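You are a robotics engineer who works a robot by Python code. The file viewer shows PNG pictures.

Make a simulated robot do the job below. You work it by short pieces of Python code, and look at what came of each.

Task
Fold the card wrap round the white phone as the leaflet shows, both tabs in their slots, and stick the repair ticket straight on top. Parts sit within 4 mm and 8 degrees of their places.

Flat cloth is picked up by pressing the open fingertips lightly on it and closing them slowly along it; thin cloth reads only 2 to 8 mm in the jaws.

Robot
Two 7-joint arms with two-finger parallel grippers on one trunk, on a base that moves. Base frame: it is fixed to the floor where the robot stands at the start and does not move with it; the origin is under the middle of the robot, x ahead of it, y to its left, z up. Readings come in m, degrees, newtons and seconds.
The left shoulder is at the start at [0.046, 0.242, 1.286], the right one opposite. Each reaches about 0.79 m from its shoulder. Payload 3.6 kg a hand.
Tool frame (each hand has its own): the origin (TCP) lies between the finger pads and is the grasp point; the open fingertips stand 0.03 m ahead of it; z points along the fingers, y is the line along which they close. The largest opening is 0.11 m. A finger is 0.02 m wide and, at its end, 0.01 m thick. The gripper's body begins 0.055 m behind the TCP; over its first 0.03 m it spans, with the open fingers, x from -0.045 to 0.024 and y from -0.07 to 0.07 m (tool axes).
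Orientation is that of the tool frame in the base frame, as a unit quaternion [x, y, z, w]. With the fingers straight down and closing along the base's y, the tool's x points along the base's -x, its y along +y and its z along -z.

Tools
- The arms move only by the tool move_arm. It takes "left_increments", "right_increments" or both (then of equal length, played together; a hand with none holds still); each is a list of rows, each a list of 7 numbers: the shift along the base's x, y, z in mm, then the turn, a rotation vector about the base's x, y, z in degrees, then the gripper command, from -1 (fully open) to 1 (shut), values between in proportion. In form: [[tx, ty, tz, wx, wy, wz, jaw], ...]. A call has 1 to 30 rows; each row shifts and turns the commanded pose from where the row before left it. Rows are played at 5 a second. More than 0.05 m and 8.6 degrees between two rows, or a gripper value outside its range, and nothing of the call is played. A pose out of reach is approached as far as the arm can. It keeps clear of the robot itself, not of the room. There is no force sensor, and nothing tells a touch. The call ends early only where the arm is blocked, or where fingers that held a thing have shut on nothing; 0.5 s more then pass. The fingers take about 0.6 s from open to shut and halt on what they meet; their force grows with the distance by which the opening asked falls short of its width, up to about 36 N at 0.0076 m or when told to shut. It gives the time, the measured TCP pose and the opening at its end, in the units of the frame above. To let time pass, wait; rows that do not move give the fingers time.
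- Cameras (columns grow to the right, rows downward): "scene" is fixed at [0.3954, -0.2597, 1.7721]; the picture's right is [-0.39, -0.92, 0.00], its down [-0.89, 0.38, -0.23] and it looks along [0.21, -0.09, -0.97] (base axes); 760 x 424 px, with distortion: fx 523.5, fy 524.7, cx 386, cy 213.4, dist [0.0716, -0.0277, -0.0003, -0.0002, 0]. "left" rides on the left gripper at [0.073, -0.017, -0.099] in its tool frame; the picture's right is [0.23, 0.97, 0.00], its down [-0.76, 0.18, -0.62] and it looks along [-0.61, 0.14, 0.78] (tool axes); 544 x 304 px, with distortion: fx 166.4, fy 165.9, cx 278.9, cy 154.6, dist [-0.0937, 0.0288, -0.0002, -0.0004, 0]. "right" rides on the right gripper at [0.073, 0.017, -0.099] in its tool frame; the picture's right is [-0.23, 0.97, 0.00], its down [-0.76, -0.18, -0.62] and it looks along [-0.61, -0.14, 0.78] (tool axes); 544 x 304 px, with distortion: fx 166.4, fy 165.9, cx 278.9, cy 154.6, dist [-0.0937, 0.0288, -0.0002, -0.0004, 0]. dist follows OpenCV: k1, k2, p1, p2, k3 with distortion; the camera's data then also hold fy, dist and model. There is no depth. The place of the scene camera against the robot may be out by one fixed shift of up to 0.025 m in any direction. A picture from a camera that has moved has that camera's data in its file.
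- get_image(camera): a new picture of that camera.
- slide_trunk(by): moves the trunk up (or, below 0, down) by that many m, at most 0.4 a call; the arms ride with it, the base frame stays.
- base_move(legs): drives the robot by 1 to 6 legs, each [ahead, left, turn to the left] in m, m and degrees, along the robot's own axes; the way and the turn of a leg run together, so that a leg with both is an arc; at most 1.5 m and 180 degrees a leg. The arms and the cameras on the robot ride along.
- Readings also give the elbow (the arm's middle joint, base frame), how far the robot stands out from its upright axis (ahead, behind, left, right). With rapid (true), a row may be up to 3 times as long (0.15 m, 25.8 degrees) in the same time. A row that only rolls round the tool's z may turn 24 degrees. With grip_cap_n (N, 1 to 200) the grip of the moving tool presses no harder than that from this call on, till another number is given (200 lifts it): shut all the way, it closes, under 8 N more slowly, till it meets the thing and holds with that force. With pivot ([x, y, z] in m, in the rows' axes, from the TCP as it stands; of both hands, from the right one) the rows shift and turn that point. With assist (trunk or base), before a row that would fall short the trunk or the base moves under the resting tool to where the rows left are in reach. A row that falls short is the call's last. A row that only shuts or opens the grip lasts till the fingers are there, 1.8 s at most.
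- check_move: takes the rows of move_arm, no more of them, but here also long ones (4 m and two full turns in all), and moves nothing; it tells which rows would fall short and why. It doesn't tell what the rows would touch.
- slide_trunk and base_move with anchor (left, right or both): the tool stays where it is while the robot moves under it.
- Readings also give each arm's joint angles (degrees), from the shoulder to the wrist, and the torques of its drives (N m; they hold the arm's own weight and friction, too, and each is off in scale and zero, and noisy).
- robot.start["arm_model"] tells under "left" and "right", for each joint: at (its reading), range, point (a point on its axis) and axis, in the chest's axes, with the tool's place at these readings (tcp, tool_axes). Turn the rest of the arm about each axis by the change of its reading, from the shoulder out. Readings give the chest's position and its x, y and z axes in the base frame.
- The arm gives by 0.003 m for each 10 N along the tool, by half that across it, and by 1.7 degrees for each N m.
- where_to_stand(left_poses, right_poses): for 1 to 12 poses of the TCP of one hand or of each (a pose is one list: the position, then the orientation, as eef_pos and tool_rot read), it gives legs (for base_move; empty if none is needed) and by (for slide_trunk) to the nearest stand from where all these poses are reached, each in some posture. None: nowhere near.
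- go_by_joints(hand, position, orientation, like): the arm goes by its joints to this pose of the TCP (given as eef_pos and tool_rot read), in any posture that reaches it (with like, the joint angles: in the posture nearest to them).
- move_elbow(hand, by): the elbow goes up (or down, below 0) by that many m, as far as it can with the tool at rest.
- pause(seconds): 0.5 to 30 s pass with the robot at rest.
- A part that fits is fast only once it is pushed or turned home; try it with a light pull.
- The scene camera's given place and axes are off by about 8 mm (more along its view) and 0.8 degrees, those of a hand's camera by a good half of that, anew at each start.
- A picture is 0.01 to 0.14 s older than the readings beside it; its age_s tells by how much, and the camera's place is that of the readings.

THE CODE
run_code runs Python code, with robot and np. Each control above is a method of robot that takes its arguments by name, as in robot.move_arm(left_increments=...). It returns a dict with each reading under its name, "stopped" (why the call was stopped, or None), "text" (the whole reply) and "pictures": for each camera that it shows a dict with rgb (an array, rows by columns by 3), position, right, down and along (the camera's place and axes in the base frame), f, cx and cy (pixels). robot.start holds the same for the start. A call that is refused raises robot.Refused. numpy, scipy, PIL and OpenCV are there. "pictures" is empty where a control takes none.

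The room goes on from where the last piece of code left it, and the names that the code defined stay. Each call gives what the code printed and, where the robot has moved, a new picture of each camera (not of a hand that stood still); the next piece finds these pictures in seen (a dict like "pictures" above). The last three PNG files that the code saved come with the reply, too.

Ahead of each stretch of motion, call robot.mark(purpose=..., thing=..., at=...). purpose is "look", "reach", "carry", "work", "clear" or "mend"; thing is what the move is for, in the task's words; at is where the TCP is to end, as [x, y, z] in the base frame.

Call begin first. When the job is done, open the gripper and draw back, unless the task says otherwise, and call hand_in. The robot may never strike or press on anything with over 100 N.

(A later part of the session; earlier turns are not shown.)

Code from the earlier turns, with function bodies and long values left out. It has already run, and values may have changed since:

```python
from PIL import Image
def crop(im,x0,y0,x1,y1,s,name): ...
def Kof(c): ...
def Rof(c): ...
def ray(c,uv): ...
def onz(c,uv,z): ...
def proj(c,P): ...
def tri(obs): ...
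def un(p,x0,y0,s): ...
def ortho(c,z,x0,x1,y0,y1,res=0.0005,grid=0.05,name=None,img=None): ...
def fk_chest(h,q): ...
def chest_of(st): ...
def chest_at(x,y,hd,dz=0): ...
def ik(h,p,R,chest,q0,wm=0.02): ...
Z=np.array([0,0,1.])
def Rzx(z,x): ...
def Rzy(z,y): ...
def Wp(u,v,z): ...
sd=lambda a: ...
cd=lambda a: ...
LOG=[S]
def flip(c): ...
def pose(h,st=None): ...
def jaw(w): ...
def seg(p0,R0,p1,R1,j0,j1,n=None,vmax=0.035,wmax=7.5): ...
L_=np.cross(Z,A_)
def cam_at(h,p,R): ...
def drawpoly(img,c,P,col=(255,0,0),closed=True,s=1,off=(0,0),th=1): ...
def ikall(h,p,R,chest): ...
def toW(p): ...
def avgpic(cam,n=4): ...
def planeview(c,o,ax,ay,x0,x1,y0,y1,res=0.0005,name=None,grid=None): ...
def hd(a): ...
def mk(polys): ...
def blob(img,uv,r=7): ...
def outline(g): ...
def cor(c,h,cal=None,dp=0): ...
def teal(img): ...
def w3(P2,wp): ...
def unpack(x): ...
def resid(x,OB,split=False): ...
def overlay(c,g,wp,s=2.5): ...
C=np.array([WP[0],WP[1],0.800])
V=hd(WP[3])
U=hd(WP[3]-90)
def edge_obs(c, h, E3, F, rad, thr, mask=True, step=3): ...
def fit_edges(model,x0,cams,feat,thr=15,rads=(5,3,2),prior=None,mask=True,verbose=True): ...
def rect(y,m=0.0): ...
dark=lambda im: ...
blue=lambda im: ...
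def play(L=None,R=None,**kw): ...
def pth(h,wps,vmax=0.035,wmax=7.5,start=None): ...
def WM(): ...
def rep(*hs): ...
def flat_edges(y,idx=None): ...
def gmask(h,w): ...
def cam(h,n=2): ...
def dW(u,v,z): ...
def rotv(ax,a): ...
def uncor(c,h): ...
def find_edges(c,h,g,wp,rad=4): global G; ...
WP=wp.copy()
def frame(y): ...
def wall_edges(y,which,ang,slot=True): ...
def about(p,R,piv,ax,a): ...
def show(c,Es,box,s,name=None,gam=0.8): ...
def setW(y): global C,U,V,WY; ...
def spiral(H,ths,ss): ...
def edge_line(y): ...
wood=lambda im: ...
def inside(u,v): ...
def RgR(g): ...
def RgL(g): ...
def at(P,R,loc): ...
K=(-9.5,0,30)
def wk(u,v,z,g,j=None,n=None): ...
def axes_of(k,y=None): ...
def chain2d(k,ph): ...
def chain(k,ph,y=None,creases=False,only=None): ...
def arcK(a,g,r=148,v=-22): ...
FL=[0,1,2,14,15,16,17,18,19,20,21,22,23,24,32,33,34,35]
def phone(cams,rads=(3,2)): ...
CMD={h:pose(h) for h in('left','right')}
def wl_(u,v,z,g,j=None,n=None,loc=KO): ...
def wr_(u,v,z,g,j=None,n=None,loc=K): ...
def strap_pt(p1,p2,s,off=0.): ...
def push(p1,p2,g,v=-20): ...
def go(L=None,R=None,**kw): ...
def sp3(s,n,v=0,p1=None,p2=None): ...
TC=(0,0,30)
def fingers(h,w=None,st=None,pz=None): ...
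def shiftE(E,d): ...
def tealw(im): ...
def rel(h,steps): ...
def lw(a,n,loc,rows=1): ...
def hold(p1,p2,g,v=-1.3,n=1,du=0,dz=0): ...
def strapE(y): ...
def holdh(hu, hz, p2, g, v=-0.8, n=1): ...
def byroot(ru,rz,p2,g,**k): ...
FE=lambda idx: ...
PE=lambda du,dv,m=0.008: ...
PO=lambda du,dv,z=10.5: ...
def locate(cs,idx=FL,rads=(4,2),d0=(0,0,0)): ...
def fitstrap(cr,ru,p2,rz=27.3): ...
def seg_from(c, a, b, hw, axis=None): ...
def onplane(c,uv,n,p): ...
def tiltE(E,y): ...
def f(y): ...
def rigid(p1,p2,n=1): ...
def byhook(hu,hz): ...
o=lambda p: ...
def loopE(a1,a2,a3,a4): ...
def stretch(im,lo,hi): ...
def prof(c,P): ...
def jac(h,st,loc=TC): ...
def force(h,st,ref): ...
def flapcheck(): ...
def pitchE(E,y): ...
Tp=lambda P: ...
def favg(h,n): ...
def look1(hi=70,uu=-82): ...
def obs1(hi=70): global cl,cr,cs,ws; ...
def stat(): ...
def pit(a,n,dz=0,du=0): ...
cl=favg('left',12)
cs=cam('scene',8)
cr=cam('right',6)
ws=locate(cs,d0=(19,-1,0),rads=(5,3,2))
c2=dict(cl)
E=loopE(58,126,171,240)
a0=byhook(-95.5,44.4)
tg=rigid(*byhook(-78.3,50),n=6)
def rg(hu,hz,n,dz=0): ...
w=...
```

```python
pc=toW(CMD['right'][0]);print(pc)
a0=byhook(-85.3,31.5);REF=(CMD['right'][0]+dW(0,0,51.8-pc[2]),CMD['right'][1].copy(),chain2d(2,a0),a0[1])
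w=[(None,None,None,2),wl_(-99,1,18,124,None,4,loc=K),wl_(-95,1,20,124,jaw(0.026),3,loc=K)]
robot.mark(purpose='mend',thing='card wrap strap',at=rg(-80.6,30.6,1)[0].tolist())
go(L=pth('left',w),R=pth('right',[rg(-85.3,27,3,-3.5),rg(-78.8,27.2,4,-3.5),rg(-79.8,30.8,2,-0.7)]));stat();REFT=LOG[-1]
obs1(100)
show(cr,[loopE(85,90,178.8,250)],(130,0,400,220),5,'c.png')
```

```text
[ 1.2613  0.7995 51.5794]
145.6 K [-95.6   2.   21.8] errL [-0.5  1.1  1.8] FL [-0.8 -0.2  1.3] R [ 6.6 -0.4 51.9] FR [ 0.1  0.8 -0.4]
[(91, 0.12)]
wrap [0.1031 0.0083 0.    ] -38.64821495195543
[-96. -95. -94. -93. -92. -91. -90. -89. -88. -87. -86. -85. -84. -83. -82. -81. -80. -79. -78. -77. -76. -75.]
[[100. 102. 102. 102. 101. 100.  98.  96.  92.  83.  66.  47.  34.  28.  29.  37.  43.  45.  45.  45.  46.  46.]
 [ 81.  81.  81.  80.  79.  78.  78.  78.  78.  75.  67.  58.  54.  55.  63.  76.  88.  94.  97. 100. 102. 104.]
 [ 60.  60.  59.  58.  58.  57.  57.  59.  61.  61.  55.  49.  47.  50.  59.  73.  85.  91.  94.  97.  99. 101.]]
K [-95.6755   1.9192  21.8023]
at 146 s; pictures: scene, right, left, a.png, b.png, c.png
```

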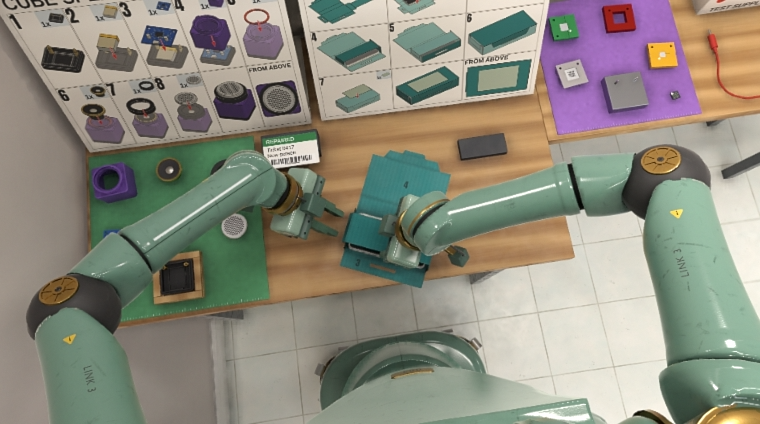

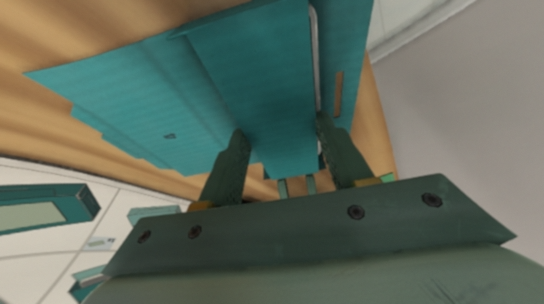

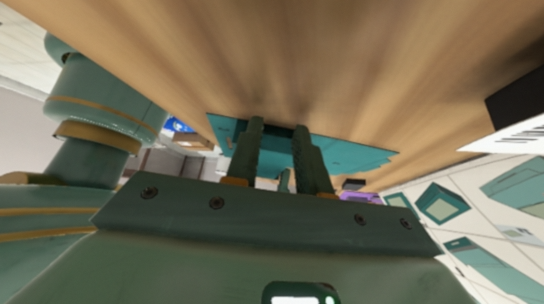

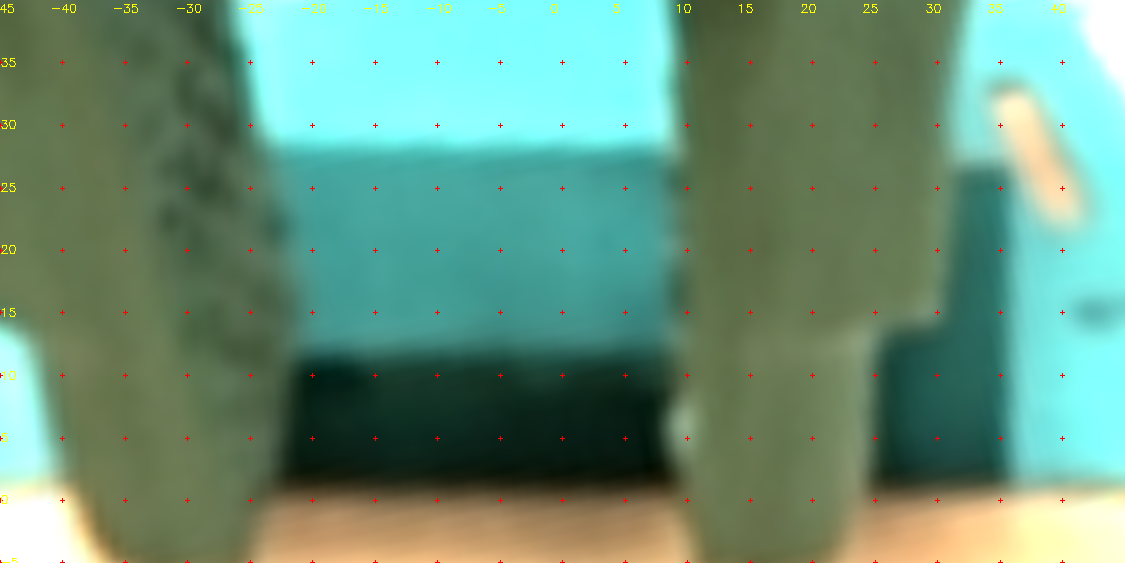

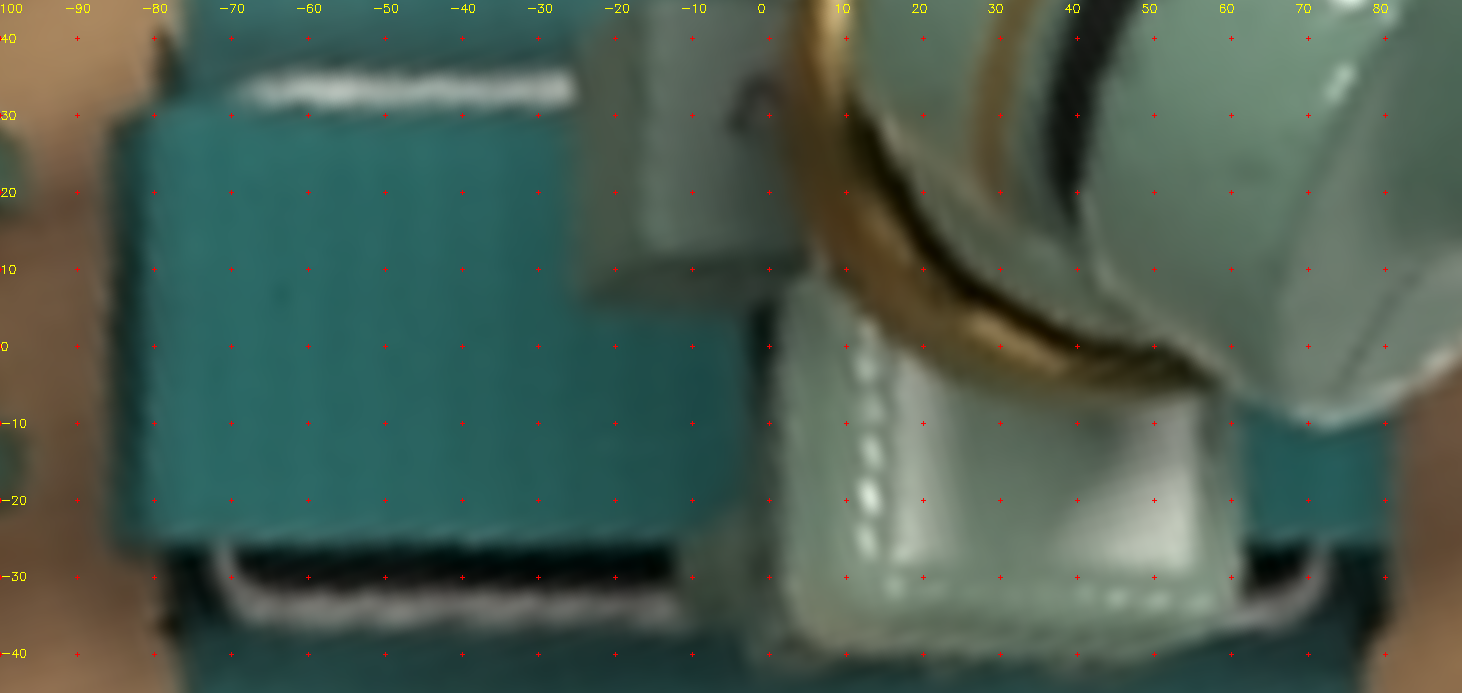

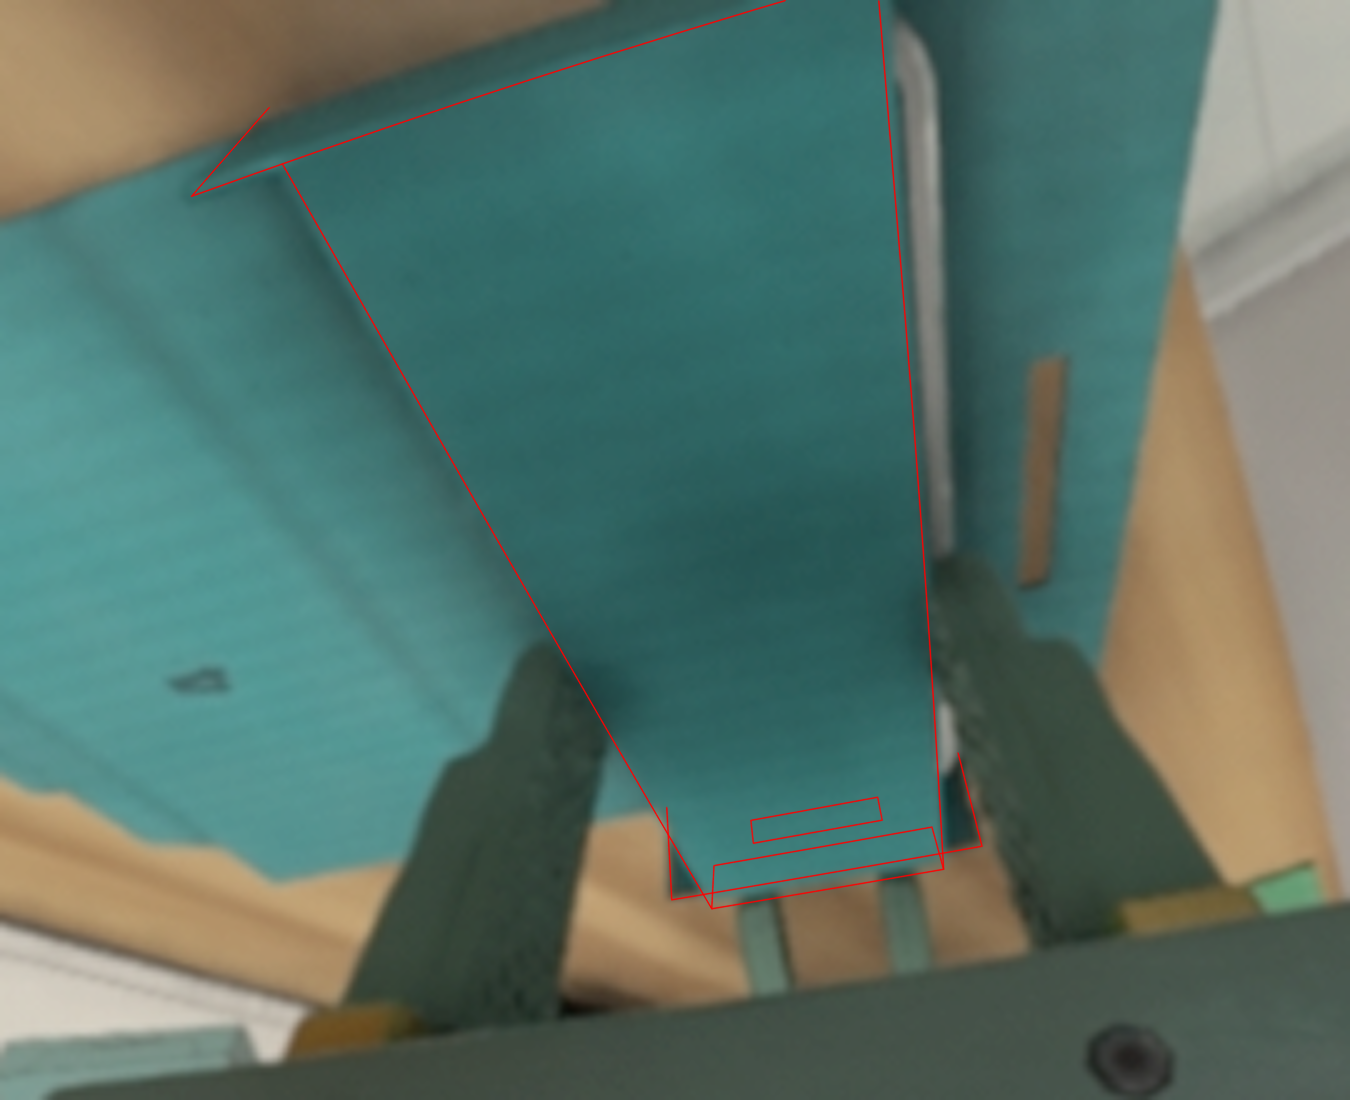

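```python
w=[wl_(-89,0.7,17.5,124,None,3,loc=K),wl_(-85.5,0.7,16.3,124,None,2,loc=K),wl_(-82,0.7,15.6,124,None,2,loc=K)]
robot.mark(purpose='work',thing='card wrap tab',at=wl_(-81,0.7,13,124,loc=K)[0].tolist())
go(L=pth('left',w),R=pth('right',[rg(-79.8,33,2,-0.4)]));stat()
obs1(70);a1=np.array(Image.open('a.png'))
if force('left',LOG[-1],REFT)[0]<4.5:
    go(L=pth('left',[wl_(-81.5,0.7,11.8,124,None,3,loc=K),wl_(-75.3,0.7,11.4,124,None,4,loc=K),(None,None,None,3)]),R=pth('right',[rg(-81.2,27.5,3,-3.0)]));stat()
    obs1(70);Image.fromarray(np.vstack([a1,np.array(Image.open('a.png'))])).save('a.png')
show(cr,[loopE(90,90,180,270)],(235,140,335,190),10,'c.png')
```

```text
147.6 K [-82.5   2.9  17.4] errL [-0.5  2.3  1.8] FL [ 1.4  0.5 -0.7] R [ 6.6  1.6 52.7] FR [-0.3 -1.4 -0.5]
[(90, 0.11)]
wrap [0.0925 0.7335 0.    ] -38.63478703281311
[-96. -95. -94. -93. -92. -91. -90. -89. -88. -87. -86. -85. -84. -83. -82. -81. -80. -79. -78. -77. -76. -75.]
[[ 69.  68.  68.  67.  66.  64.  63.  61.  59.  57.  55.  51.  45.  40.  41.  46.  48.  47.  45.  45.  45.  45.]
 [ 65.  65.  64.  64.  63.  61.  60.  58.  56.  55.  54.  53.  52.  54.  64.  79.  88.  94.  97. 100. 102. 103.]
 [ 49.  49.  49.  48.  48.  47.  46.  44.  43.  42.  42.  42.  42.  46.  58.  73.  84.  90.  94.  97.  99. 100.]]
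K [-82.5651   2.2026  17.4089]
149.7 K [-80.5   0.9  14.3] errL [-5.   0.2  3.1] FL [10.7  0.7 -1.1] R [ 5.3 -0.7 52. ] FR [-6. -1. -8.]
[(91, 0.11)]
wrap [-0.0417 -0.2509  0.    ] -38.616011444605086
[-96. -95. -94. -93. -92. -91. -90. -89. -88. -87. -86. -85. -84. -83. -82. -81. -80. -79. -78. -77. -76. -75.]
[[64. 63. 63. 62. 61. 60. 59. 58. 56. 54. 52. 49. 44. 42. 43. 46. 46. 44. 43. 43. 43. 43.]
 [61. 61. 60. 60. 59. 58. 57. 55. 54. 52. 51. 50. 51. 55. 64. 76. 84. 89. 92. 95. 97. 99.]
 [46. 46. 46. 46. 45. 45. 44. 43. 41. 40. 39. 40. 41. 46. 58. 71. 80. 85. 89. 92. 94. 95.]]
K [-80.437    1.1326  14.2874]
at 150 s; pictures: scene, left, b.png, a.png, c.png
```

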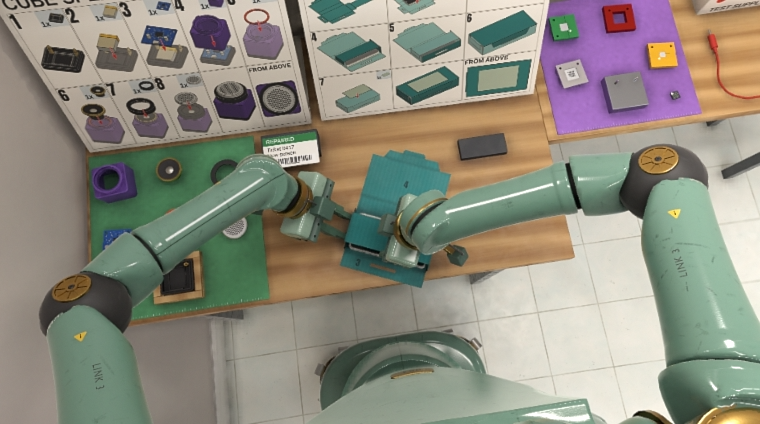

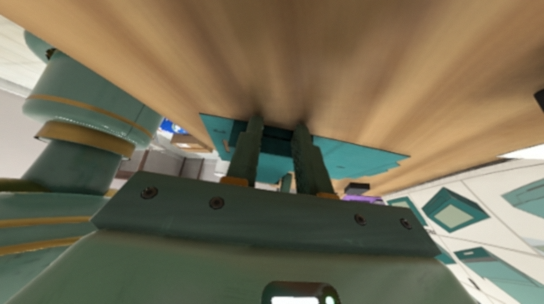

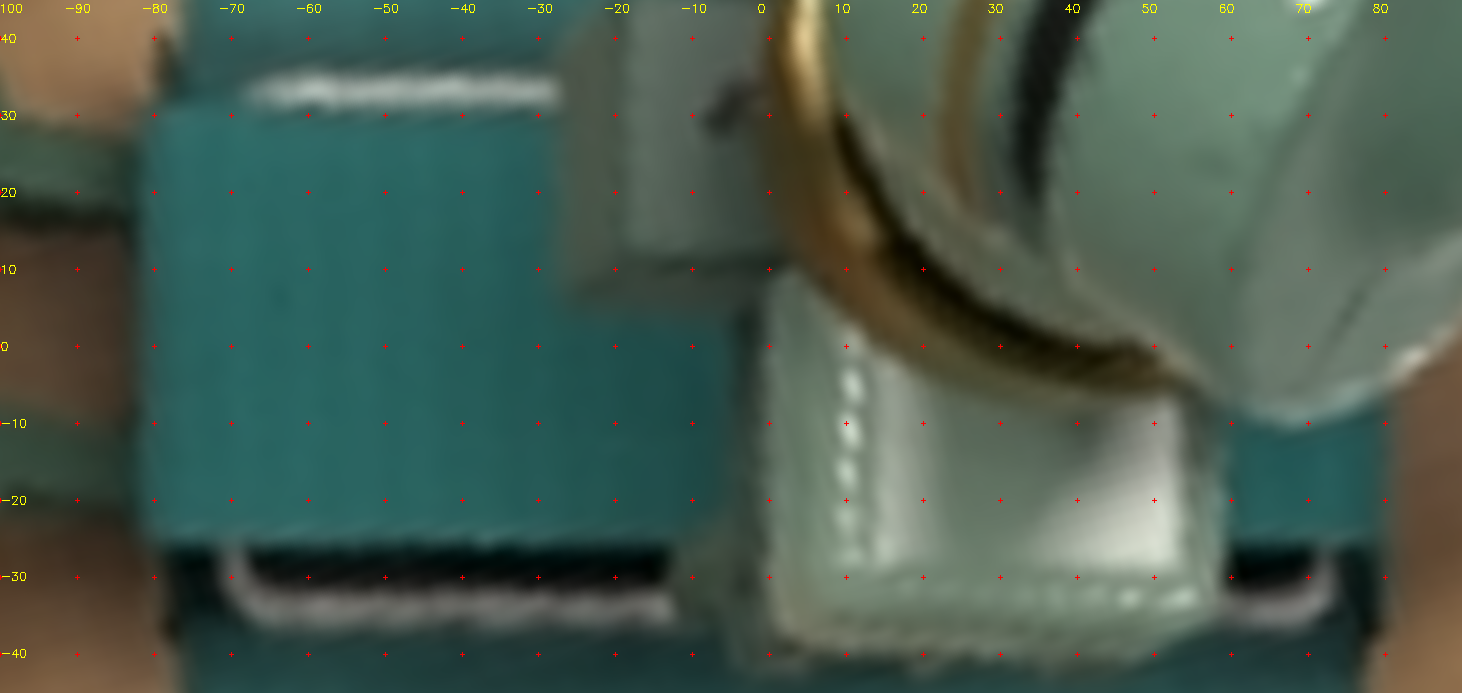

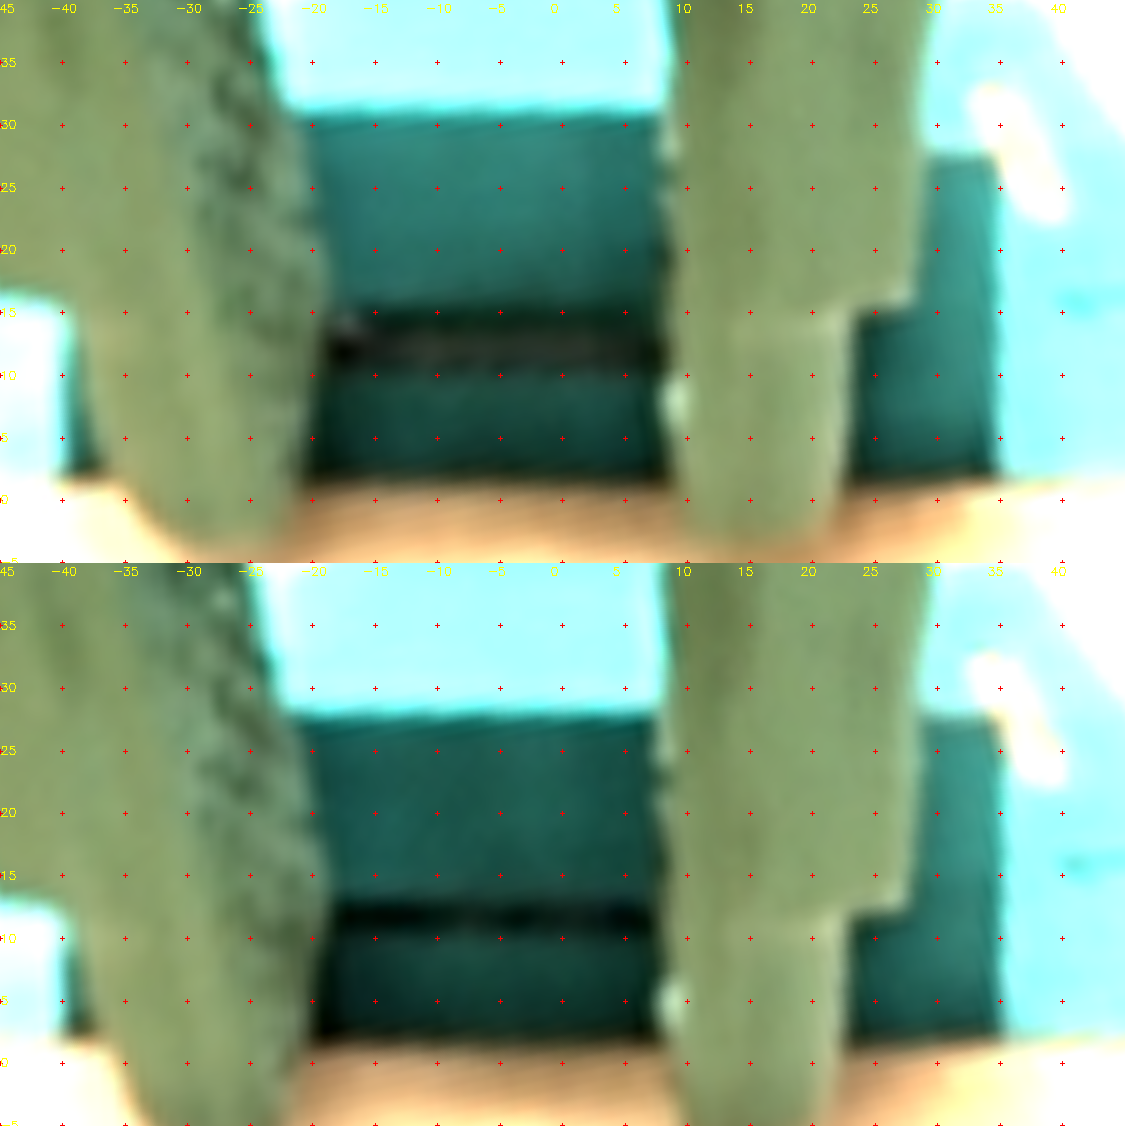

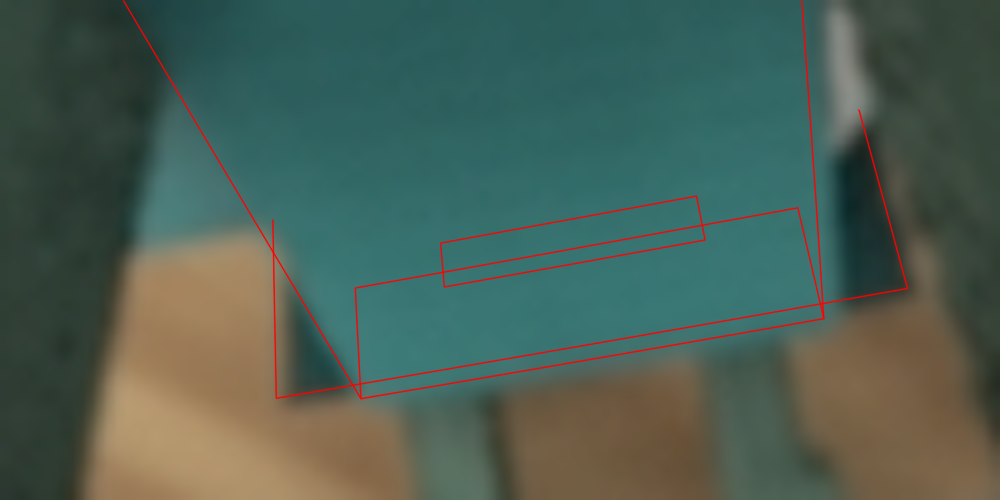

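```python
def RL(psi,g): return rotv(Z,psi)@RgL(g)
def wf_(u,v,z,psi,g,j=None,n=None,loc=K): return (at(Wp(u,v,z),RL(psi,g),loc),RL(psi,g),j,n)
robot.mark(purpose='clear',thing='card wrap tab',at=wf_(-98,-6,20,3,126)[0].tolist())
go(L=pth('left',[wl_(-86,0.7,13,124,None,2,loc=K),wf_(-100,-8,20,5,126,None,2)]));stat()
obs1(90);a1=np.array(Image.open('a.png'))
print(toW(CMD['right'][0]))
```

```text
151.0 K [-100.3   -7.1   22.5] errL [-0.4  1.   2.4] FL [ 0.5 -0.1  0.1] R [ 4.7 -0.5 52. ] FR [-3.3 -0.8 -7.3]
[(91, 0.11)]
wrap [-0.4733 -0.0633  0.    ] -38.58817058504427
[-96. -95. -94. -93. -92. -91. -90. -89. -88. -87. -86. -85. -84. -83. -82. -81. -80. -79. -78. -77. -76. -75.]
[[124. 124. 124. 124. 123. 121. 119. 117. 114. 112. 109. 105.  99.  89.  77.  64.  55.  49.  47.  47.  46.  46.]
 [ 97.  97.  97.  97.  97.  96.  94.  92.  90.  89.  88.  87.  88.  89.  88.  88.  91.  94.  99. 102. 104. 104.]
 [ 72.  72.  72.  72.  72.  71.  70.  69.  68.  67.  66.  67.  70.  74.  76.  79.  84.  90.  95.  99. 101. 101.]]
K [-99.8571  -6.9975  22.4964]
[ 5.0908  0.3682 47.1632]
at 151 s; pictures: scene, left, a.png, b.png
```

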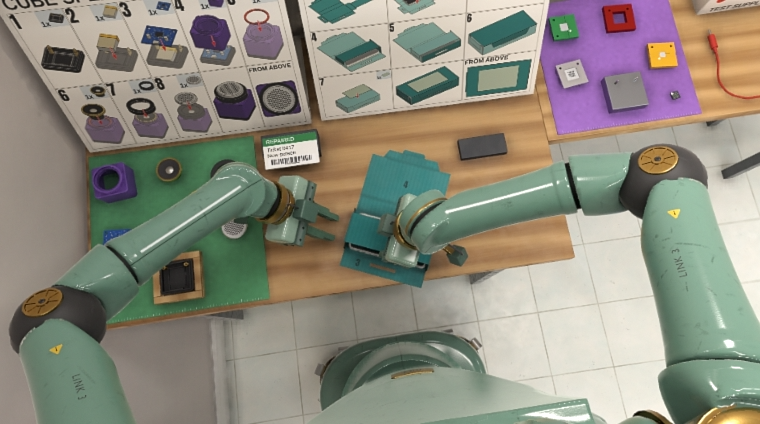

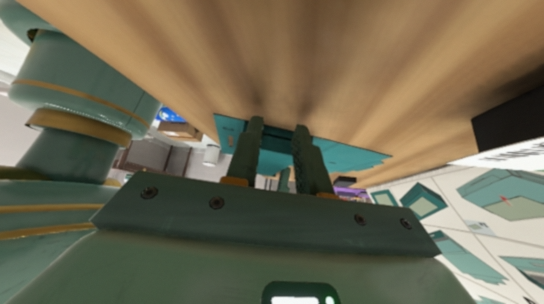

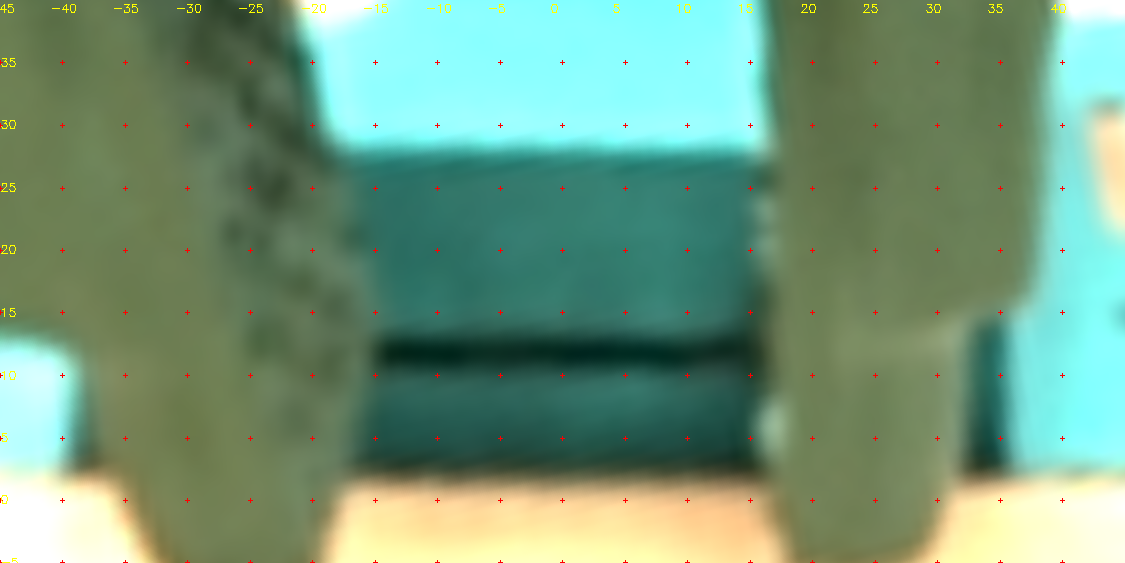

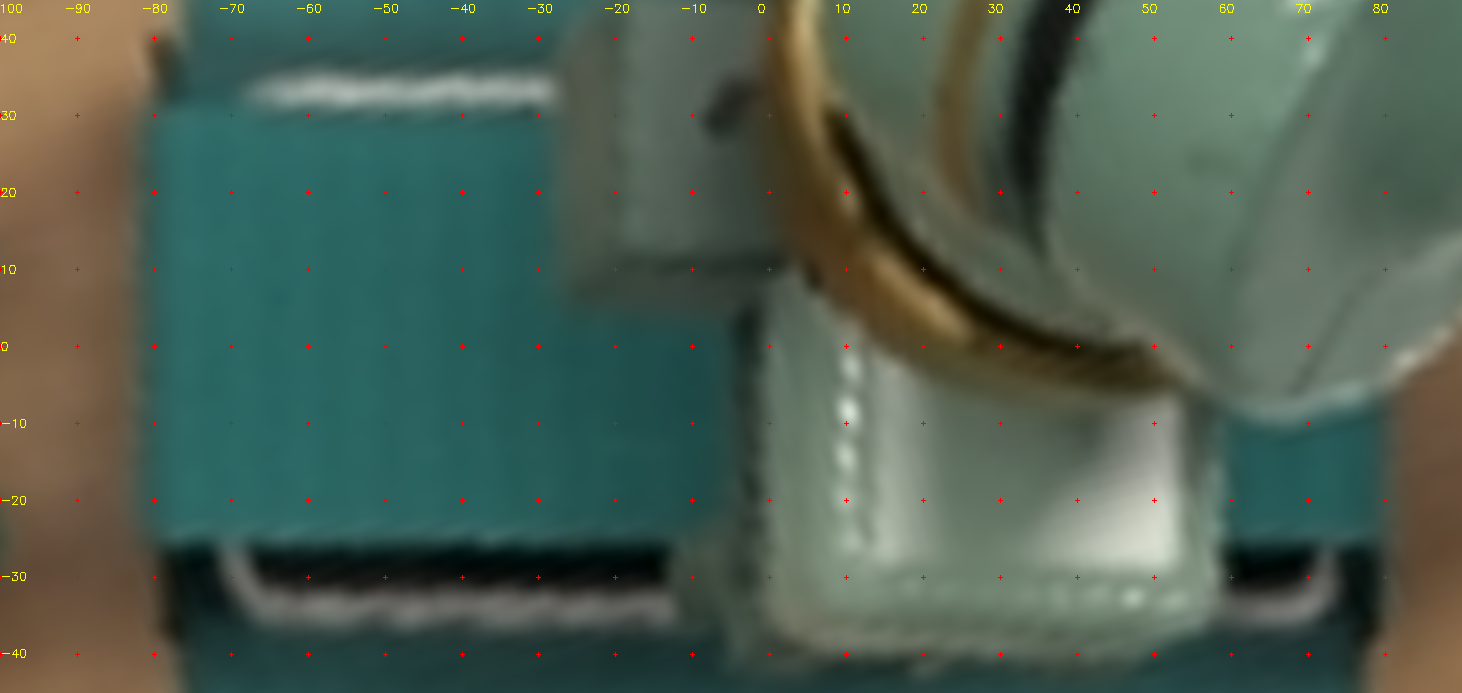

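```python
p,R=CMD['right'];sh=dW(-15,12,0)
p_un=p+dW(0,0,3.4)
setW(np.r_[(C+sh)[:2],WY[2]])
ROL=(p_un+sh,R.copy(),Wp(0,41,0))
def rol(a,n,dz=0,f=0):
    p,R=about(ROL[0],ROL[1],ROL[2],U,-a);return (p+dW(0,0,dz)-f*sh,R,None,n)
wr=[(p_un+dW(0,0,1.5),None,None,2),rol(7,3,2.5,0.3),rol(13,3,0.5)]
wl=[wf_(-90,-72,27,22,130,jaw(0.01),3),wf_(-62,-93,24,40,133,jaw(0.002),3),wf_(-22,-84,16,55,135,None,3)]
robot.mark(purpose='reach',thing='card wrap wall 3',at=wl[-1][0].tolist())
go(L=pth('left',wl),R=pth('right',wr));rep();REFT=LOG[-1]
cl=cam('left',4);cs=cam('scene',4);cr=cam('right')
def rollE(E,y,v0=41):
    M=rotv(Z,y[2])@rotv(U,y[3]);o=Wp(0,v0,0);d=dW(y[0],y[1],y[4] if len(y)>4 else 0)
    return [(o+M@(e[0]-o)+d,o+M@(e[1]-o)+d,M@e[2]) for e in E]
E=rollE(loopE(90,90,180,270)+chain(3,[0])+chain(4,[13]*4),[0,0,0,-13])
show(cl,[E,fingers('left')],(130,60,450,240),4,'a.png',0.7);show(cs,[E],(290,130,470,300),6,'c.png')
```

```text
left t 153.4 W [ -40.7 -105.8   31.8] tip [-28.5 -88.4  10.6] err [-2.7  1.1  1.3] [0.1 0.  0.1] w 0.0 
   q [19.7, 45.4, -70.5, 114.4, 29.1, -37.5, 23.7] tau [5.13, 2.96, 4.25, 4.45, -0.18, 0.06, 0.01]
right t 153.4 W [ 3.3 12.5 60.2] tip [-5.1  6.  32.1] err [-1.8 -0.3  1.3] [0.1 0.1 0.4] w 0.0546 
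   q [74.1, 18.8, -109.4, 87.9, 96.8, -54.4, 20.3] tau [9.83, -0.64, 5.08, 1.79, 0.08, 0.39, -0.03]
at 153 s; pictures: scene, right, left, a.png, c.png
```

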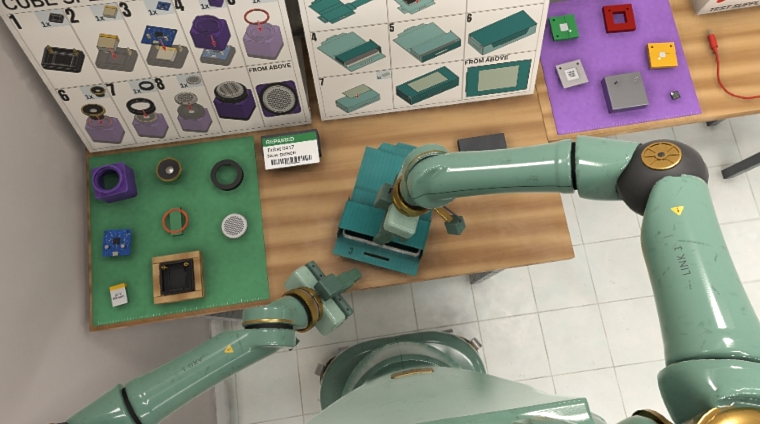

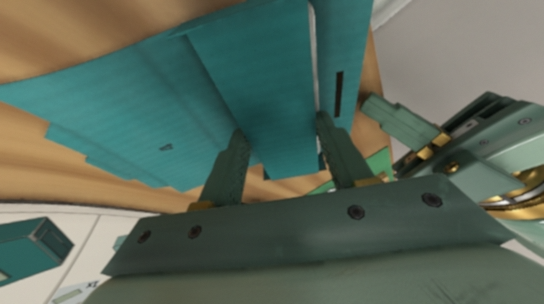

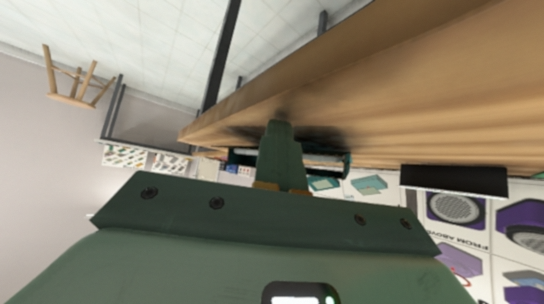

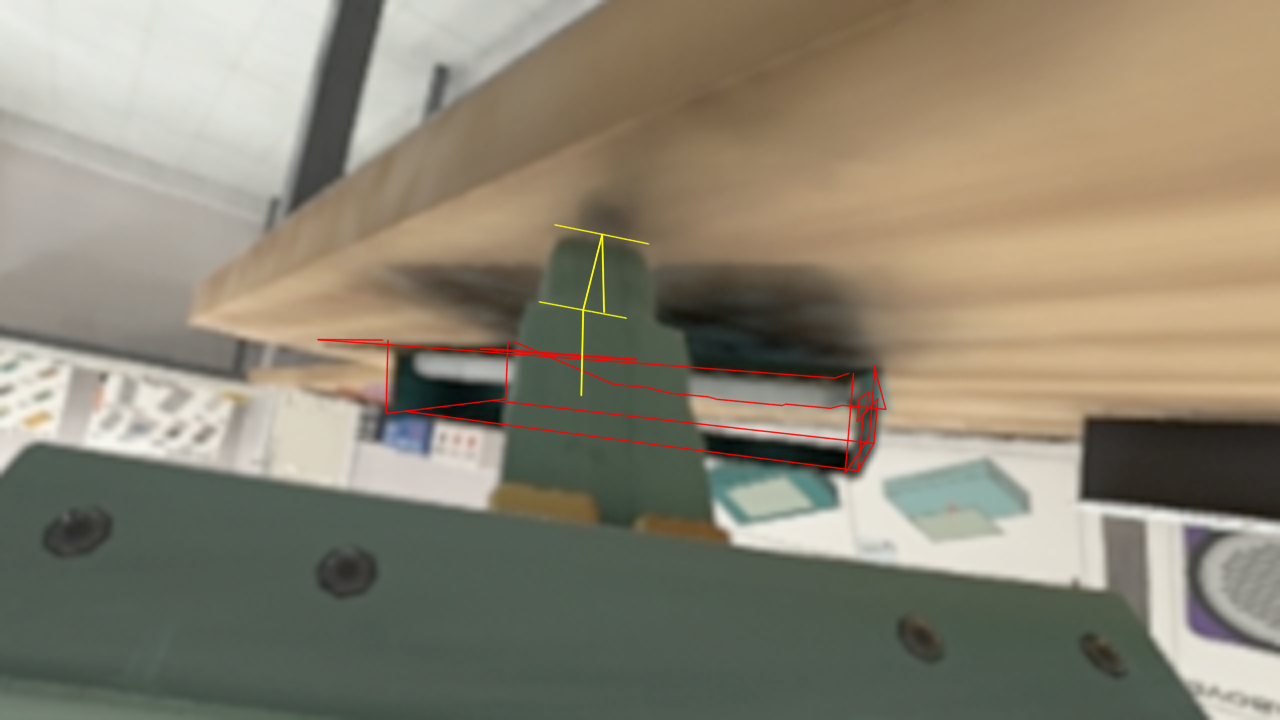

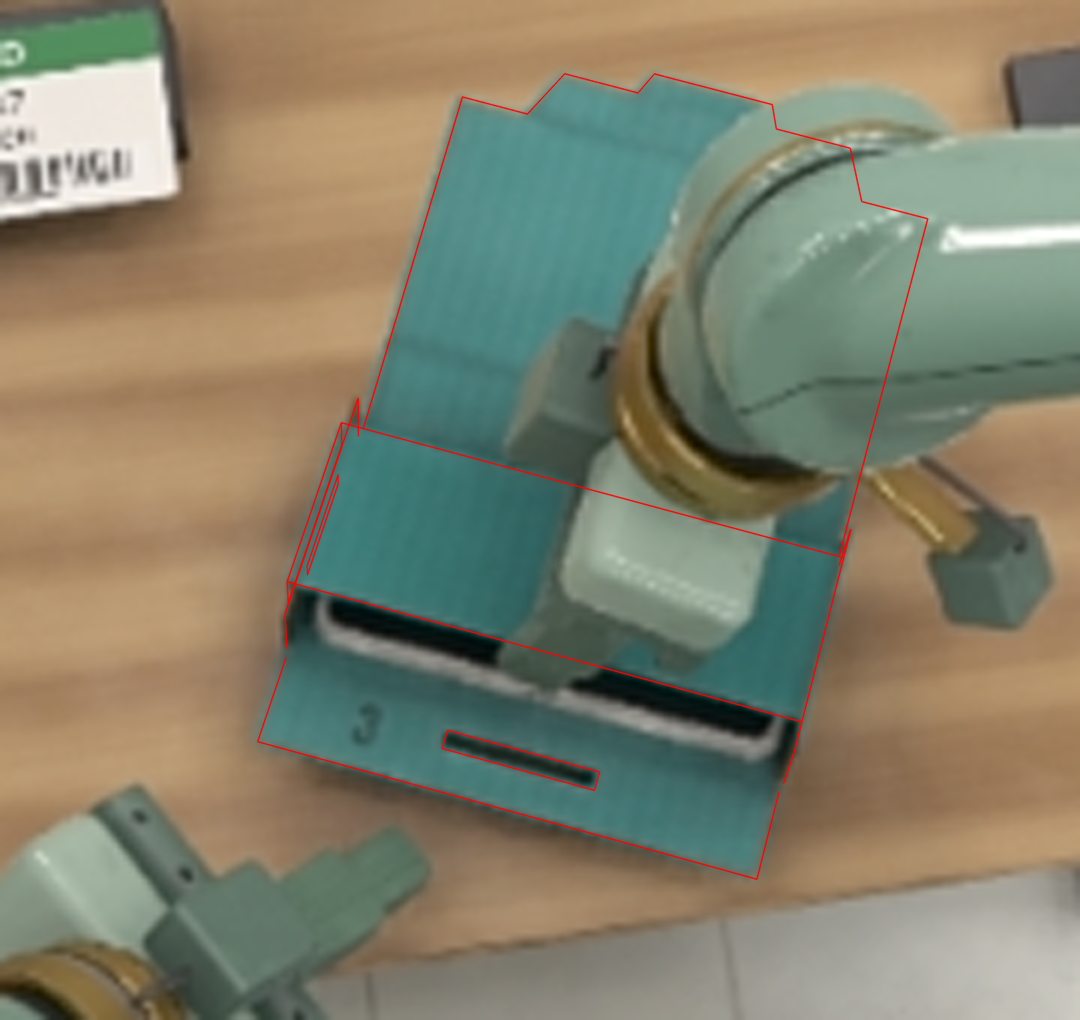

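```python
el=np.array(LOG[-1]['left_elbow']);print('elbow lateral',el@L_,'table left end',onz(cs,np.array([90.,325]),0.8).ravel()@L_)
def Klead(roll,aa):
    h=np.array([41-82*cd(roll),82*sd(roll)+0.75]);d=np.array([-cd(aa),sd(aa)]);no=np.array([-sd(aa),-cd(aa)])
    return h+28.5*d+0.75*no+np.array([6.5,-8.0]) if aa<=50 else h+(18.2+(aa-50)/42*1.5)*d+0.75*no
sch=[(13,12,3),(9,25,2),(5.5,37,2),(2.5,50,2),(0,65,2),(0,80,2),(0,92,2)]
wl=[];wr=[]
for roll,aa,n in sch:
    k=Klead(roll,aa);print(k.round(1))
    ex=0 if aa<15 else 1.0
    wl.append(wf_(-20,k[0]-4.5+ex,k[1]-1.0,55,135,None,n));wr.append(rol(roll,n,0.5 if roll==13 else (-1 if roll>0 else -2)))
robot.mark(purpose='work',thing='card wrap wall 3',at=wl[-1][0].tolist())
go(L=pth('left',wl),R=pth('right',wr));stat();rep()
cl=cam('left',4);cs=cam('scene',4);cr=cam('right')
FL4=[i for i in FL if toW(FE([i])[0][0])[1]>30 and toW(FE([i])[0][1])[1]>30];print(FL4)
ws=locate(cs,idx=FL4);setW(ws)
E=loopE(90,90,180,270)+chain(3,[90])+chain(4,[0]*4)
show(cl,[E,fingers('left')],(130,60,450,240),4,'a.png',0.7);show(cs,[E],(290,130,470,300),6,'c.png');show(cr,[E],(130,0,450,220),4,'b.png')
```

```text
elbow lateral 0.2793211618567068 table left end 0.37159093298650536
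[-60.4  16.4]
[-59.6  16.9]
[-57.3  17.2]
[-53.3  17.7]
[-49.6  17.4]
[-45.1  19.6]
[-41.1  20.5]
156.7 K [-21.8 -42.8  22.8] errL [-1.9  1.8  3.3] FL [1.1 4.7 1.7] R [ 3.7  1.3 51.5] FR [-1.  -1.7 -4.8]
left t 156.7 W [-37.9 -65.7  37.3] tip [-25.7 -48.3  16.1] err [-1.9  1.8  3.3] [-0.1 -0.1  0. ] w 0.0 
   q [25.9, 41.0, -71.9, 109.8, 35.2, -39.5, 22.1] tau [8.87, 1.06, 6.01, 5.41, -0.36, 0.61, 0.04]
right t 156.7 W [ 3.7  1.3 51.5] tip [-4.7  1.2 22.7] err [-1.4  0.9  2.9] [-0.1  0.1  0.2] w 0.0546 
   q [74.6, 16.5, -113.8, 95.3, 73.6, -57.7, 42.7] tau [7.41, -1.5, 3.63, 2.59, 0.11, 0.48, 0.03]
[14, 15, 16, 17, 18, 19, 20, 21, 22, 23, 24]
[(45, 0.12)]
wrap [-0.8411  2.3453  0.    ] -38.685385412023656
at 157 s; pictures: scene, right, left, a.png, c.png, b.png
```

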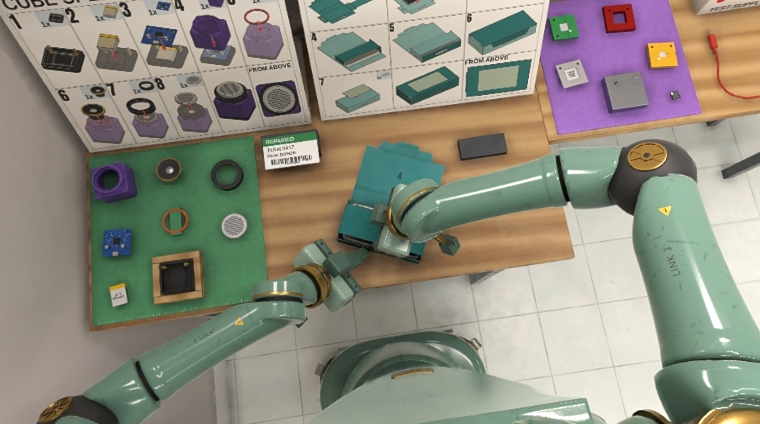

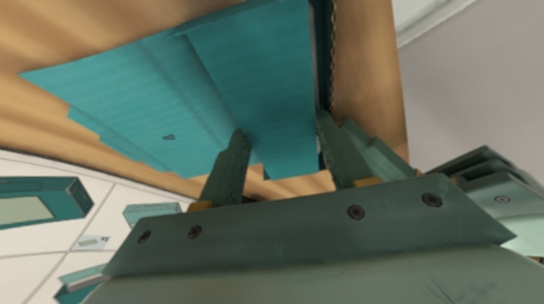

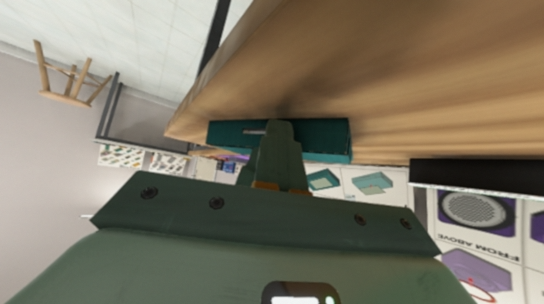

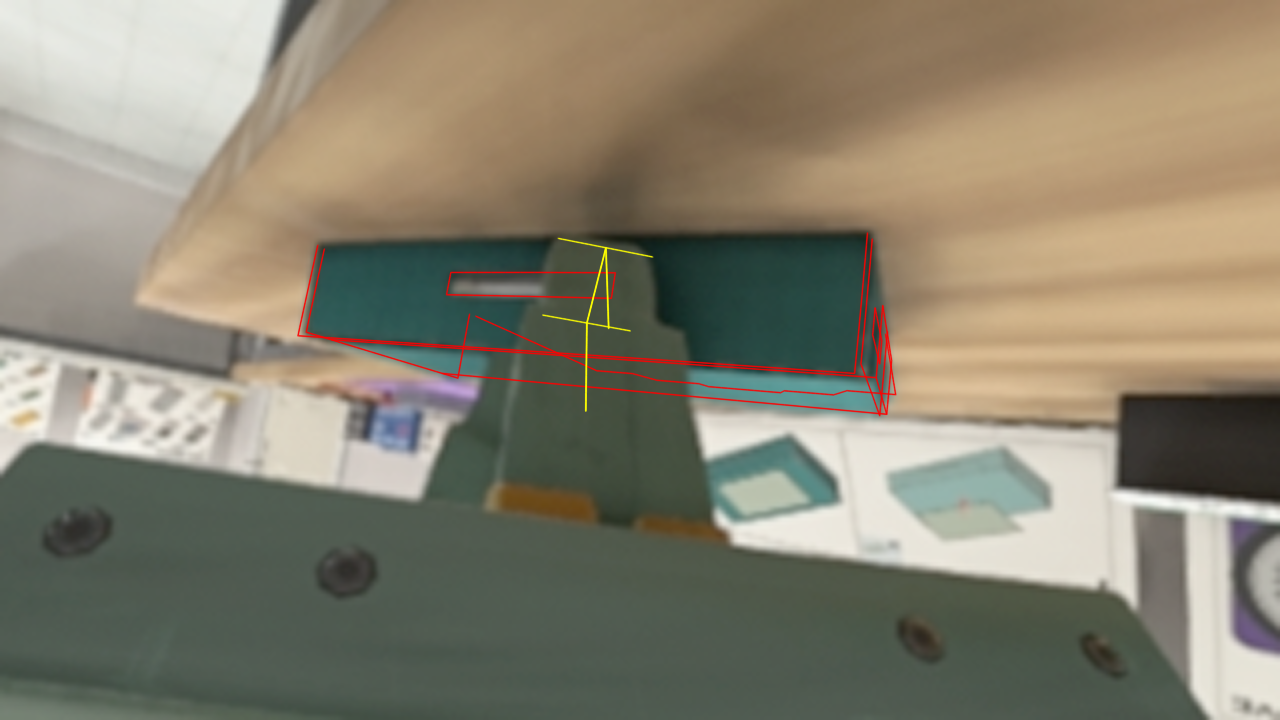

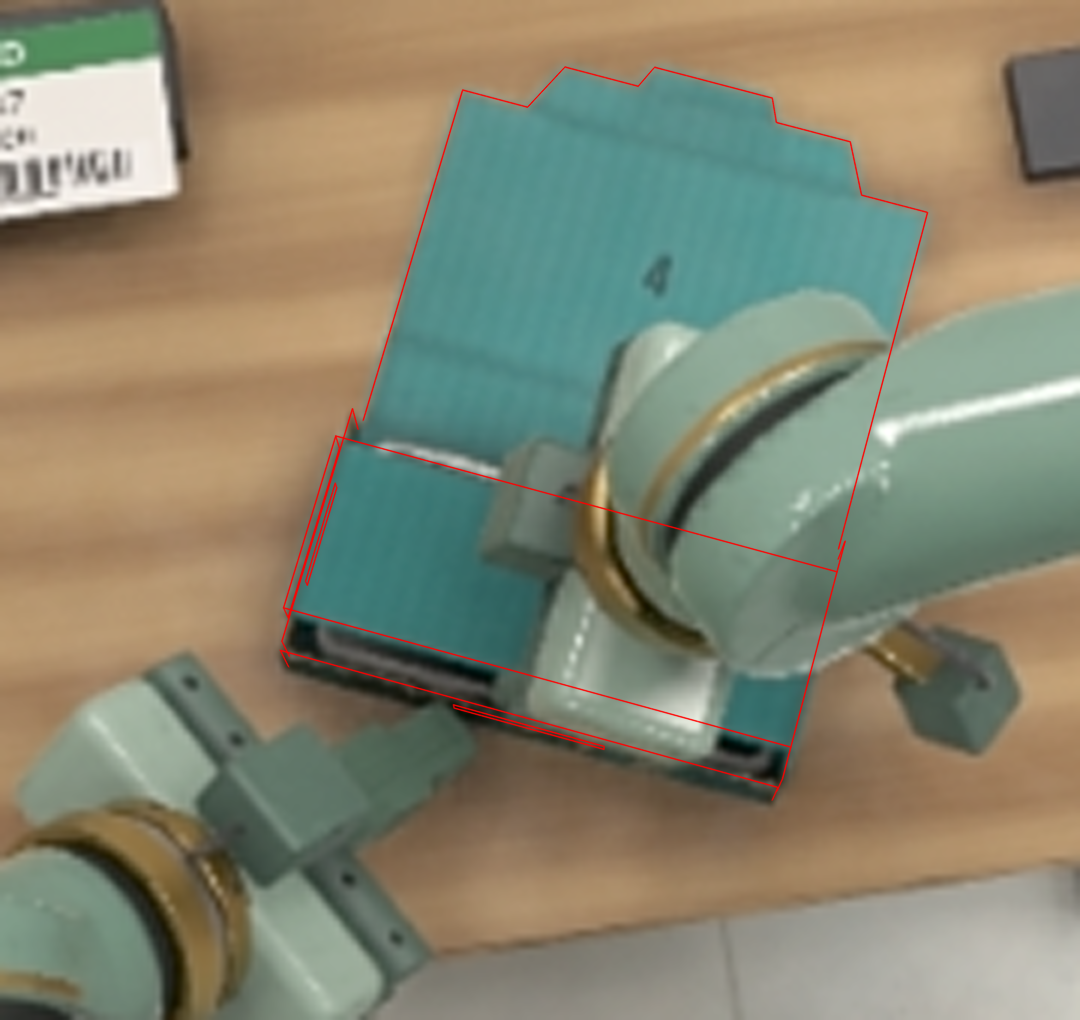

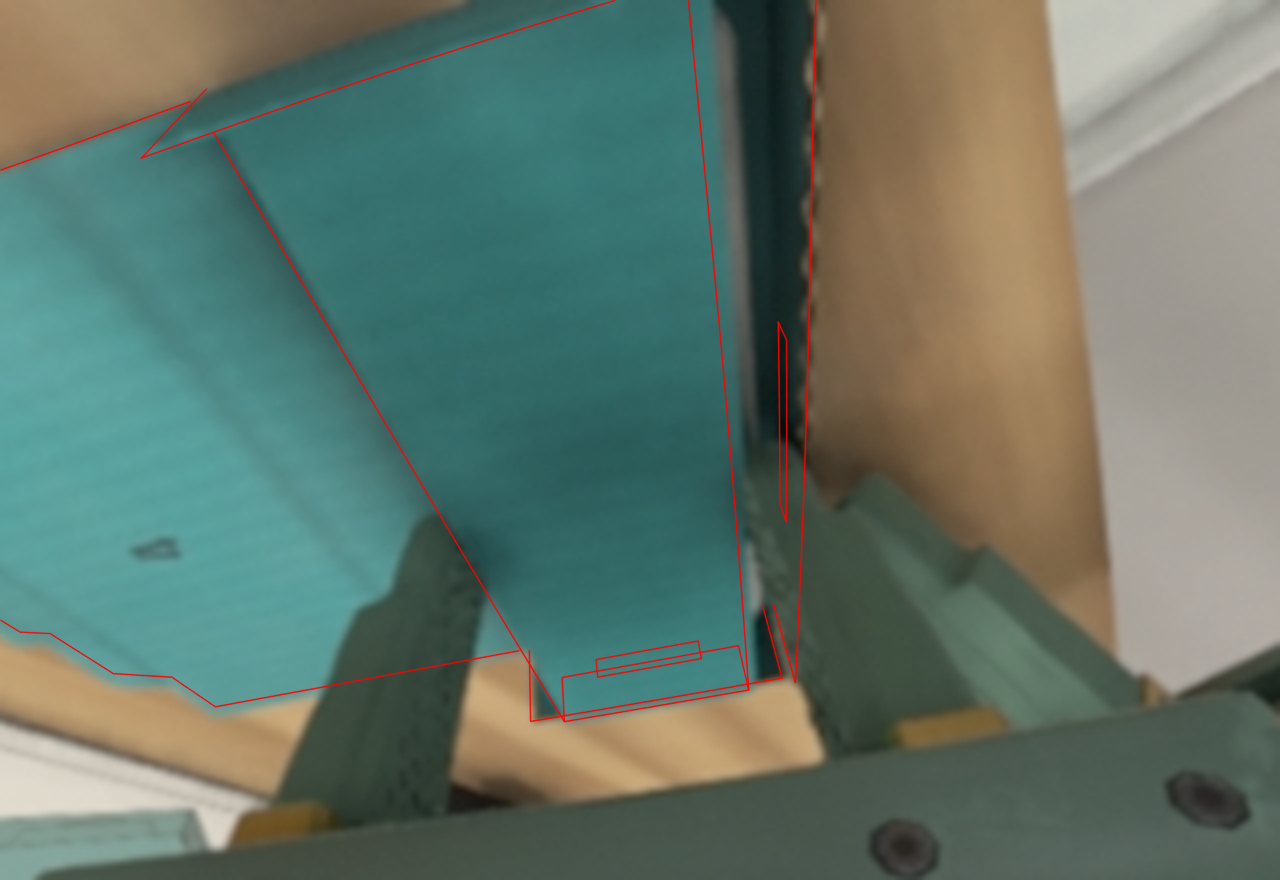

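```python
wl=[wf_(-26,-66,22,55,135,None,2),wf_(-42,-80,48,47,135,jaw(0.02),2),wf_(-62,-35,62,22,135,jaw(0.06),4),wl_(-60,1,42,135,jaw(0.07),3,loc=TC),wl_(-50,1,21,135,jaw(0.066),3,loc=TC)]
robot.mark(purpose='reach',thing='card wrap strap',at=wl[-1][0].tolist())
go(L=pth('left',wl));rep()
cl=cam('left',4);cs=cam('scene',4);cr=cam('right')
ws=locate(cs,idx=FL4);setW(ws)
E=loopE(90,90,180,270)+chain(3,[45])+chain(4,[0]*4)
show(cl,[E,fingers('left')],(130,60,450,240),4,'a.png',0.7);show(cs,[E],(290,130,470,300),6,'c.png')
```

```text
left t 159.8 W [-71.8   1.9  44.6] tip [-50.5   1.7  23.4] err [-0.6  0.9  2.4] [-0.2 -0.1 -0.3] w 0.0671 
   q [58.3, 26.1, -89.1, 66.8, 134.5, -67.5, -76.3] tau [14.83, 1.1, 6.65, 1.52, 0.38, -0.2, 0.08]
right t 159.8 W [ 4.6 -1.4 51.5] tip [-3.8 -1.5 22.7] err [-1.3  0.6  2.9] [-0.1  0.1  0.2] w 0.0546 
   q [74.4, 16.4, -113.8, 95.0, 73.4, -57.5, 42.6] tau [7.54, -1.47, 3.64, 2.17, 0.05, 0.3, 0.05]
[(41, 0.13)]
wrap [-0.0633 -0.394   0.    ] -38.71254529404293
at 160 s; pictures: scene, left, a.png, c.png
```

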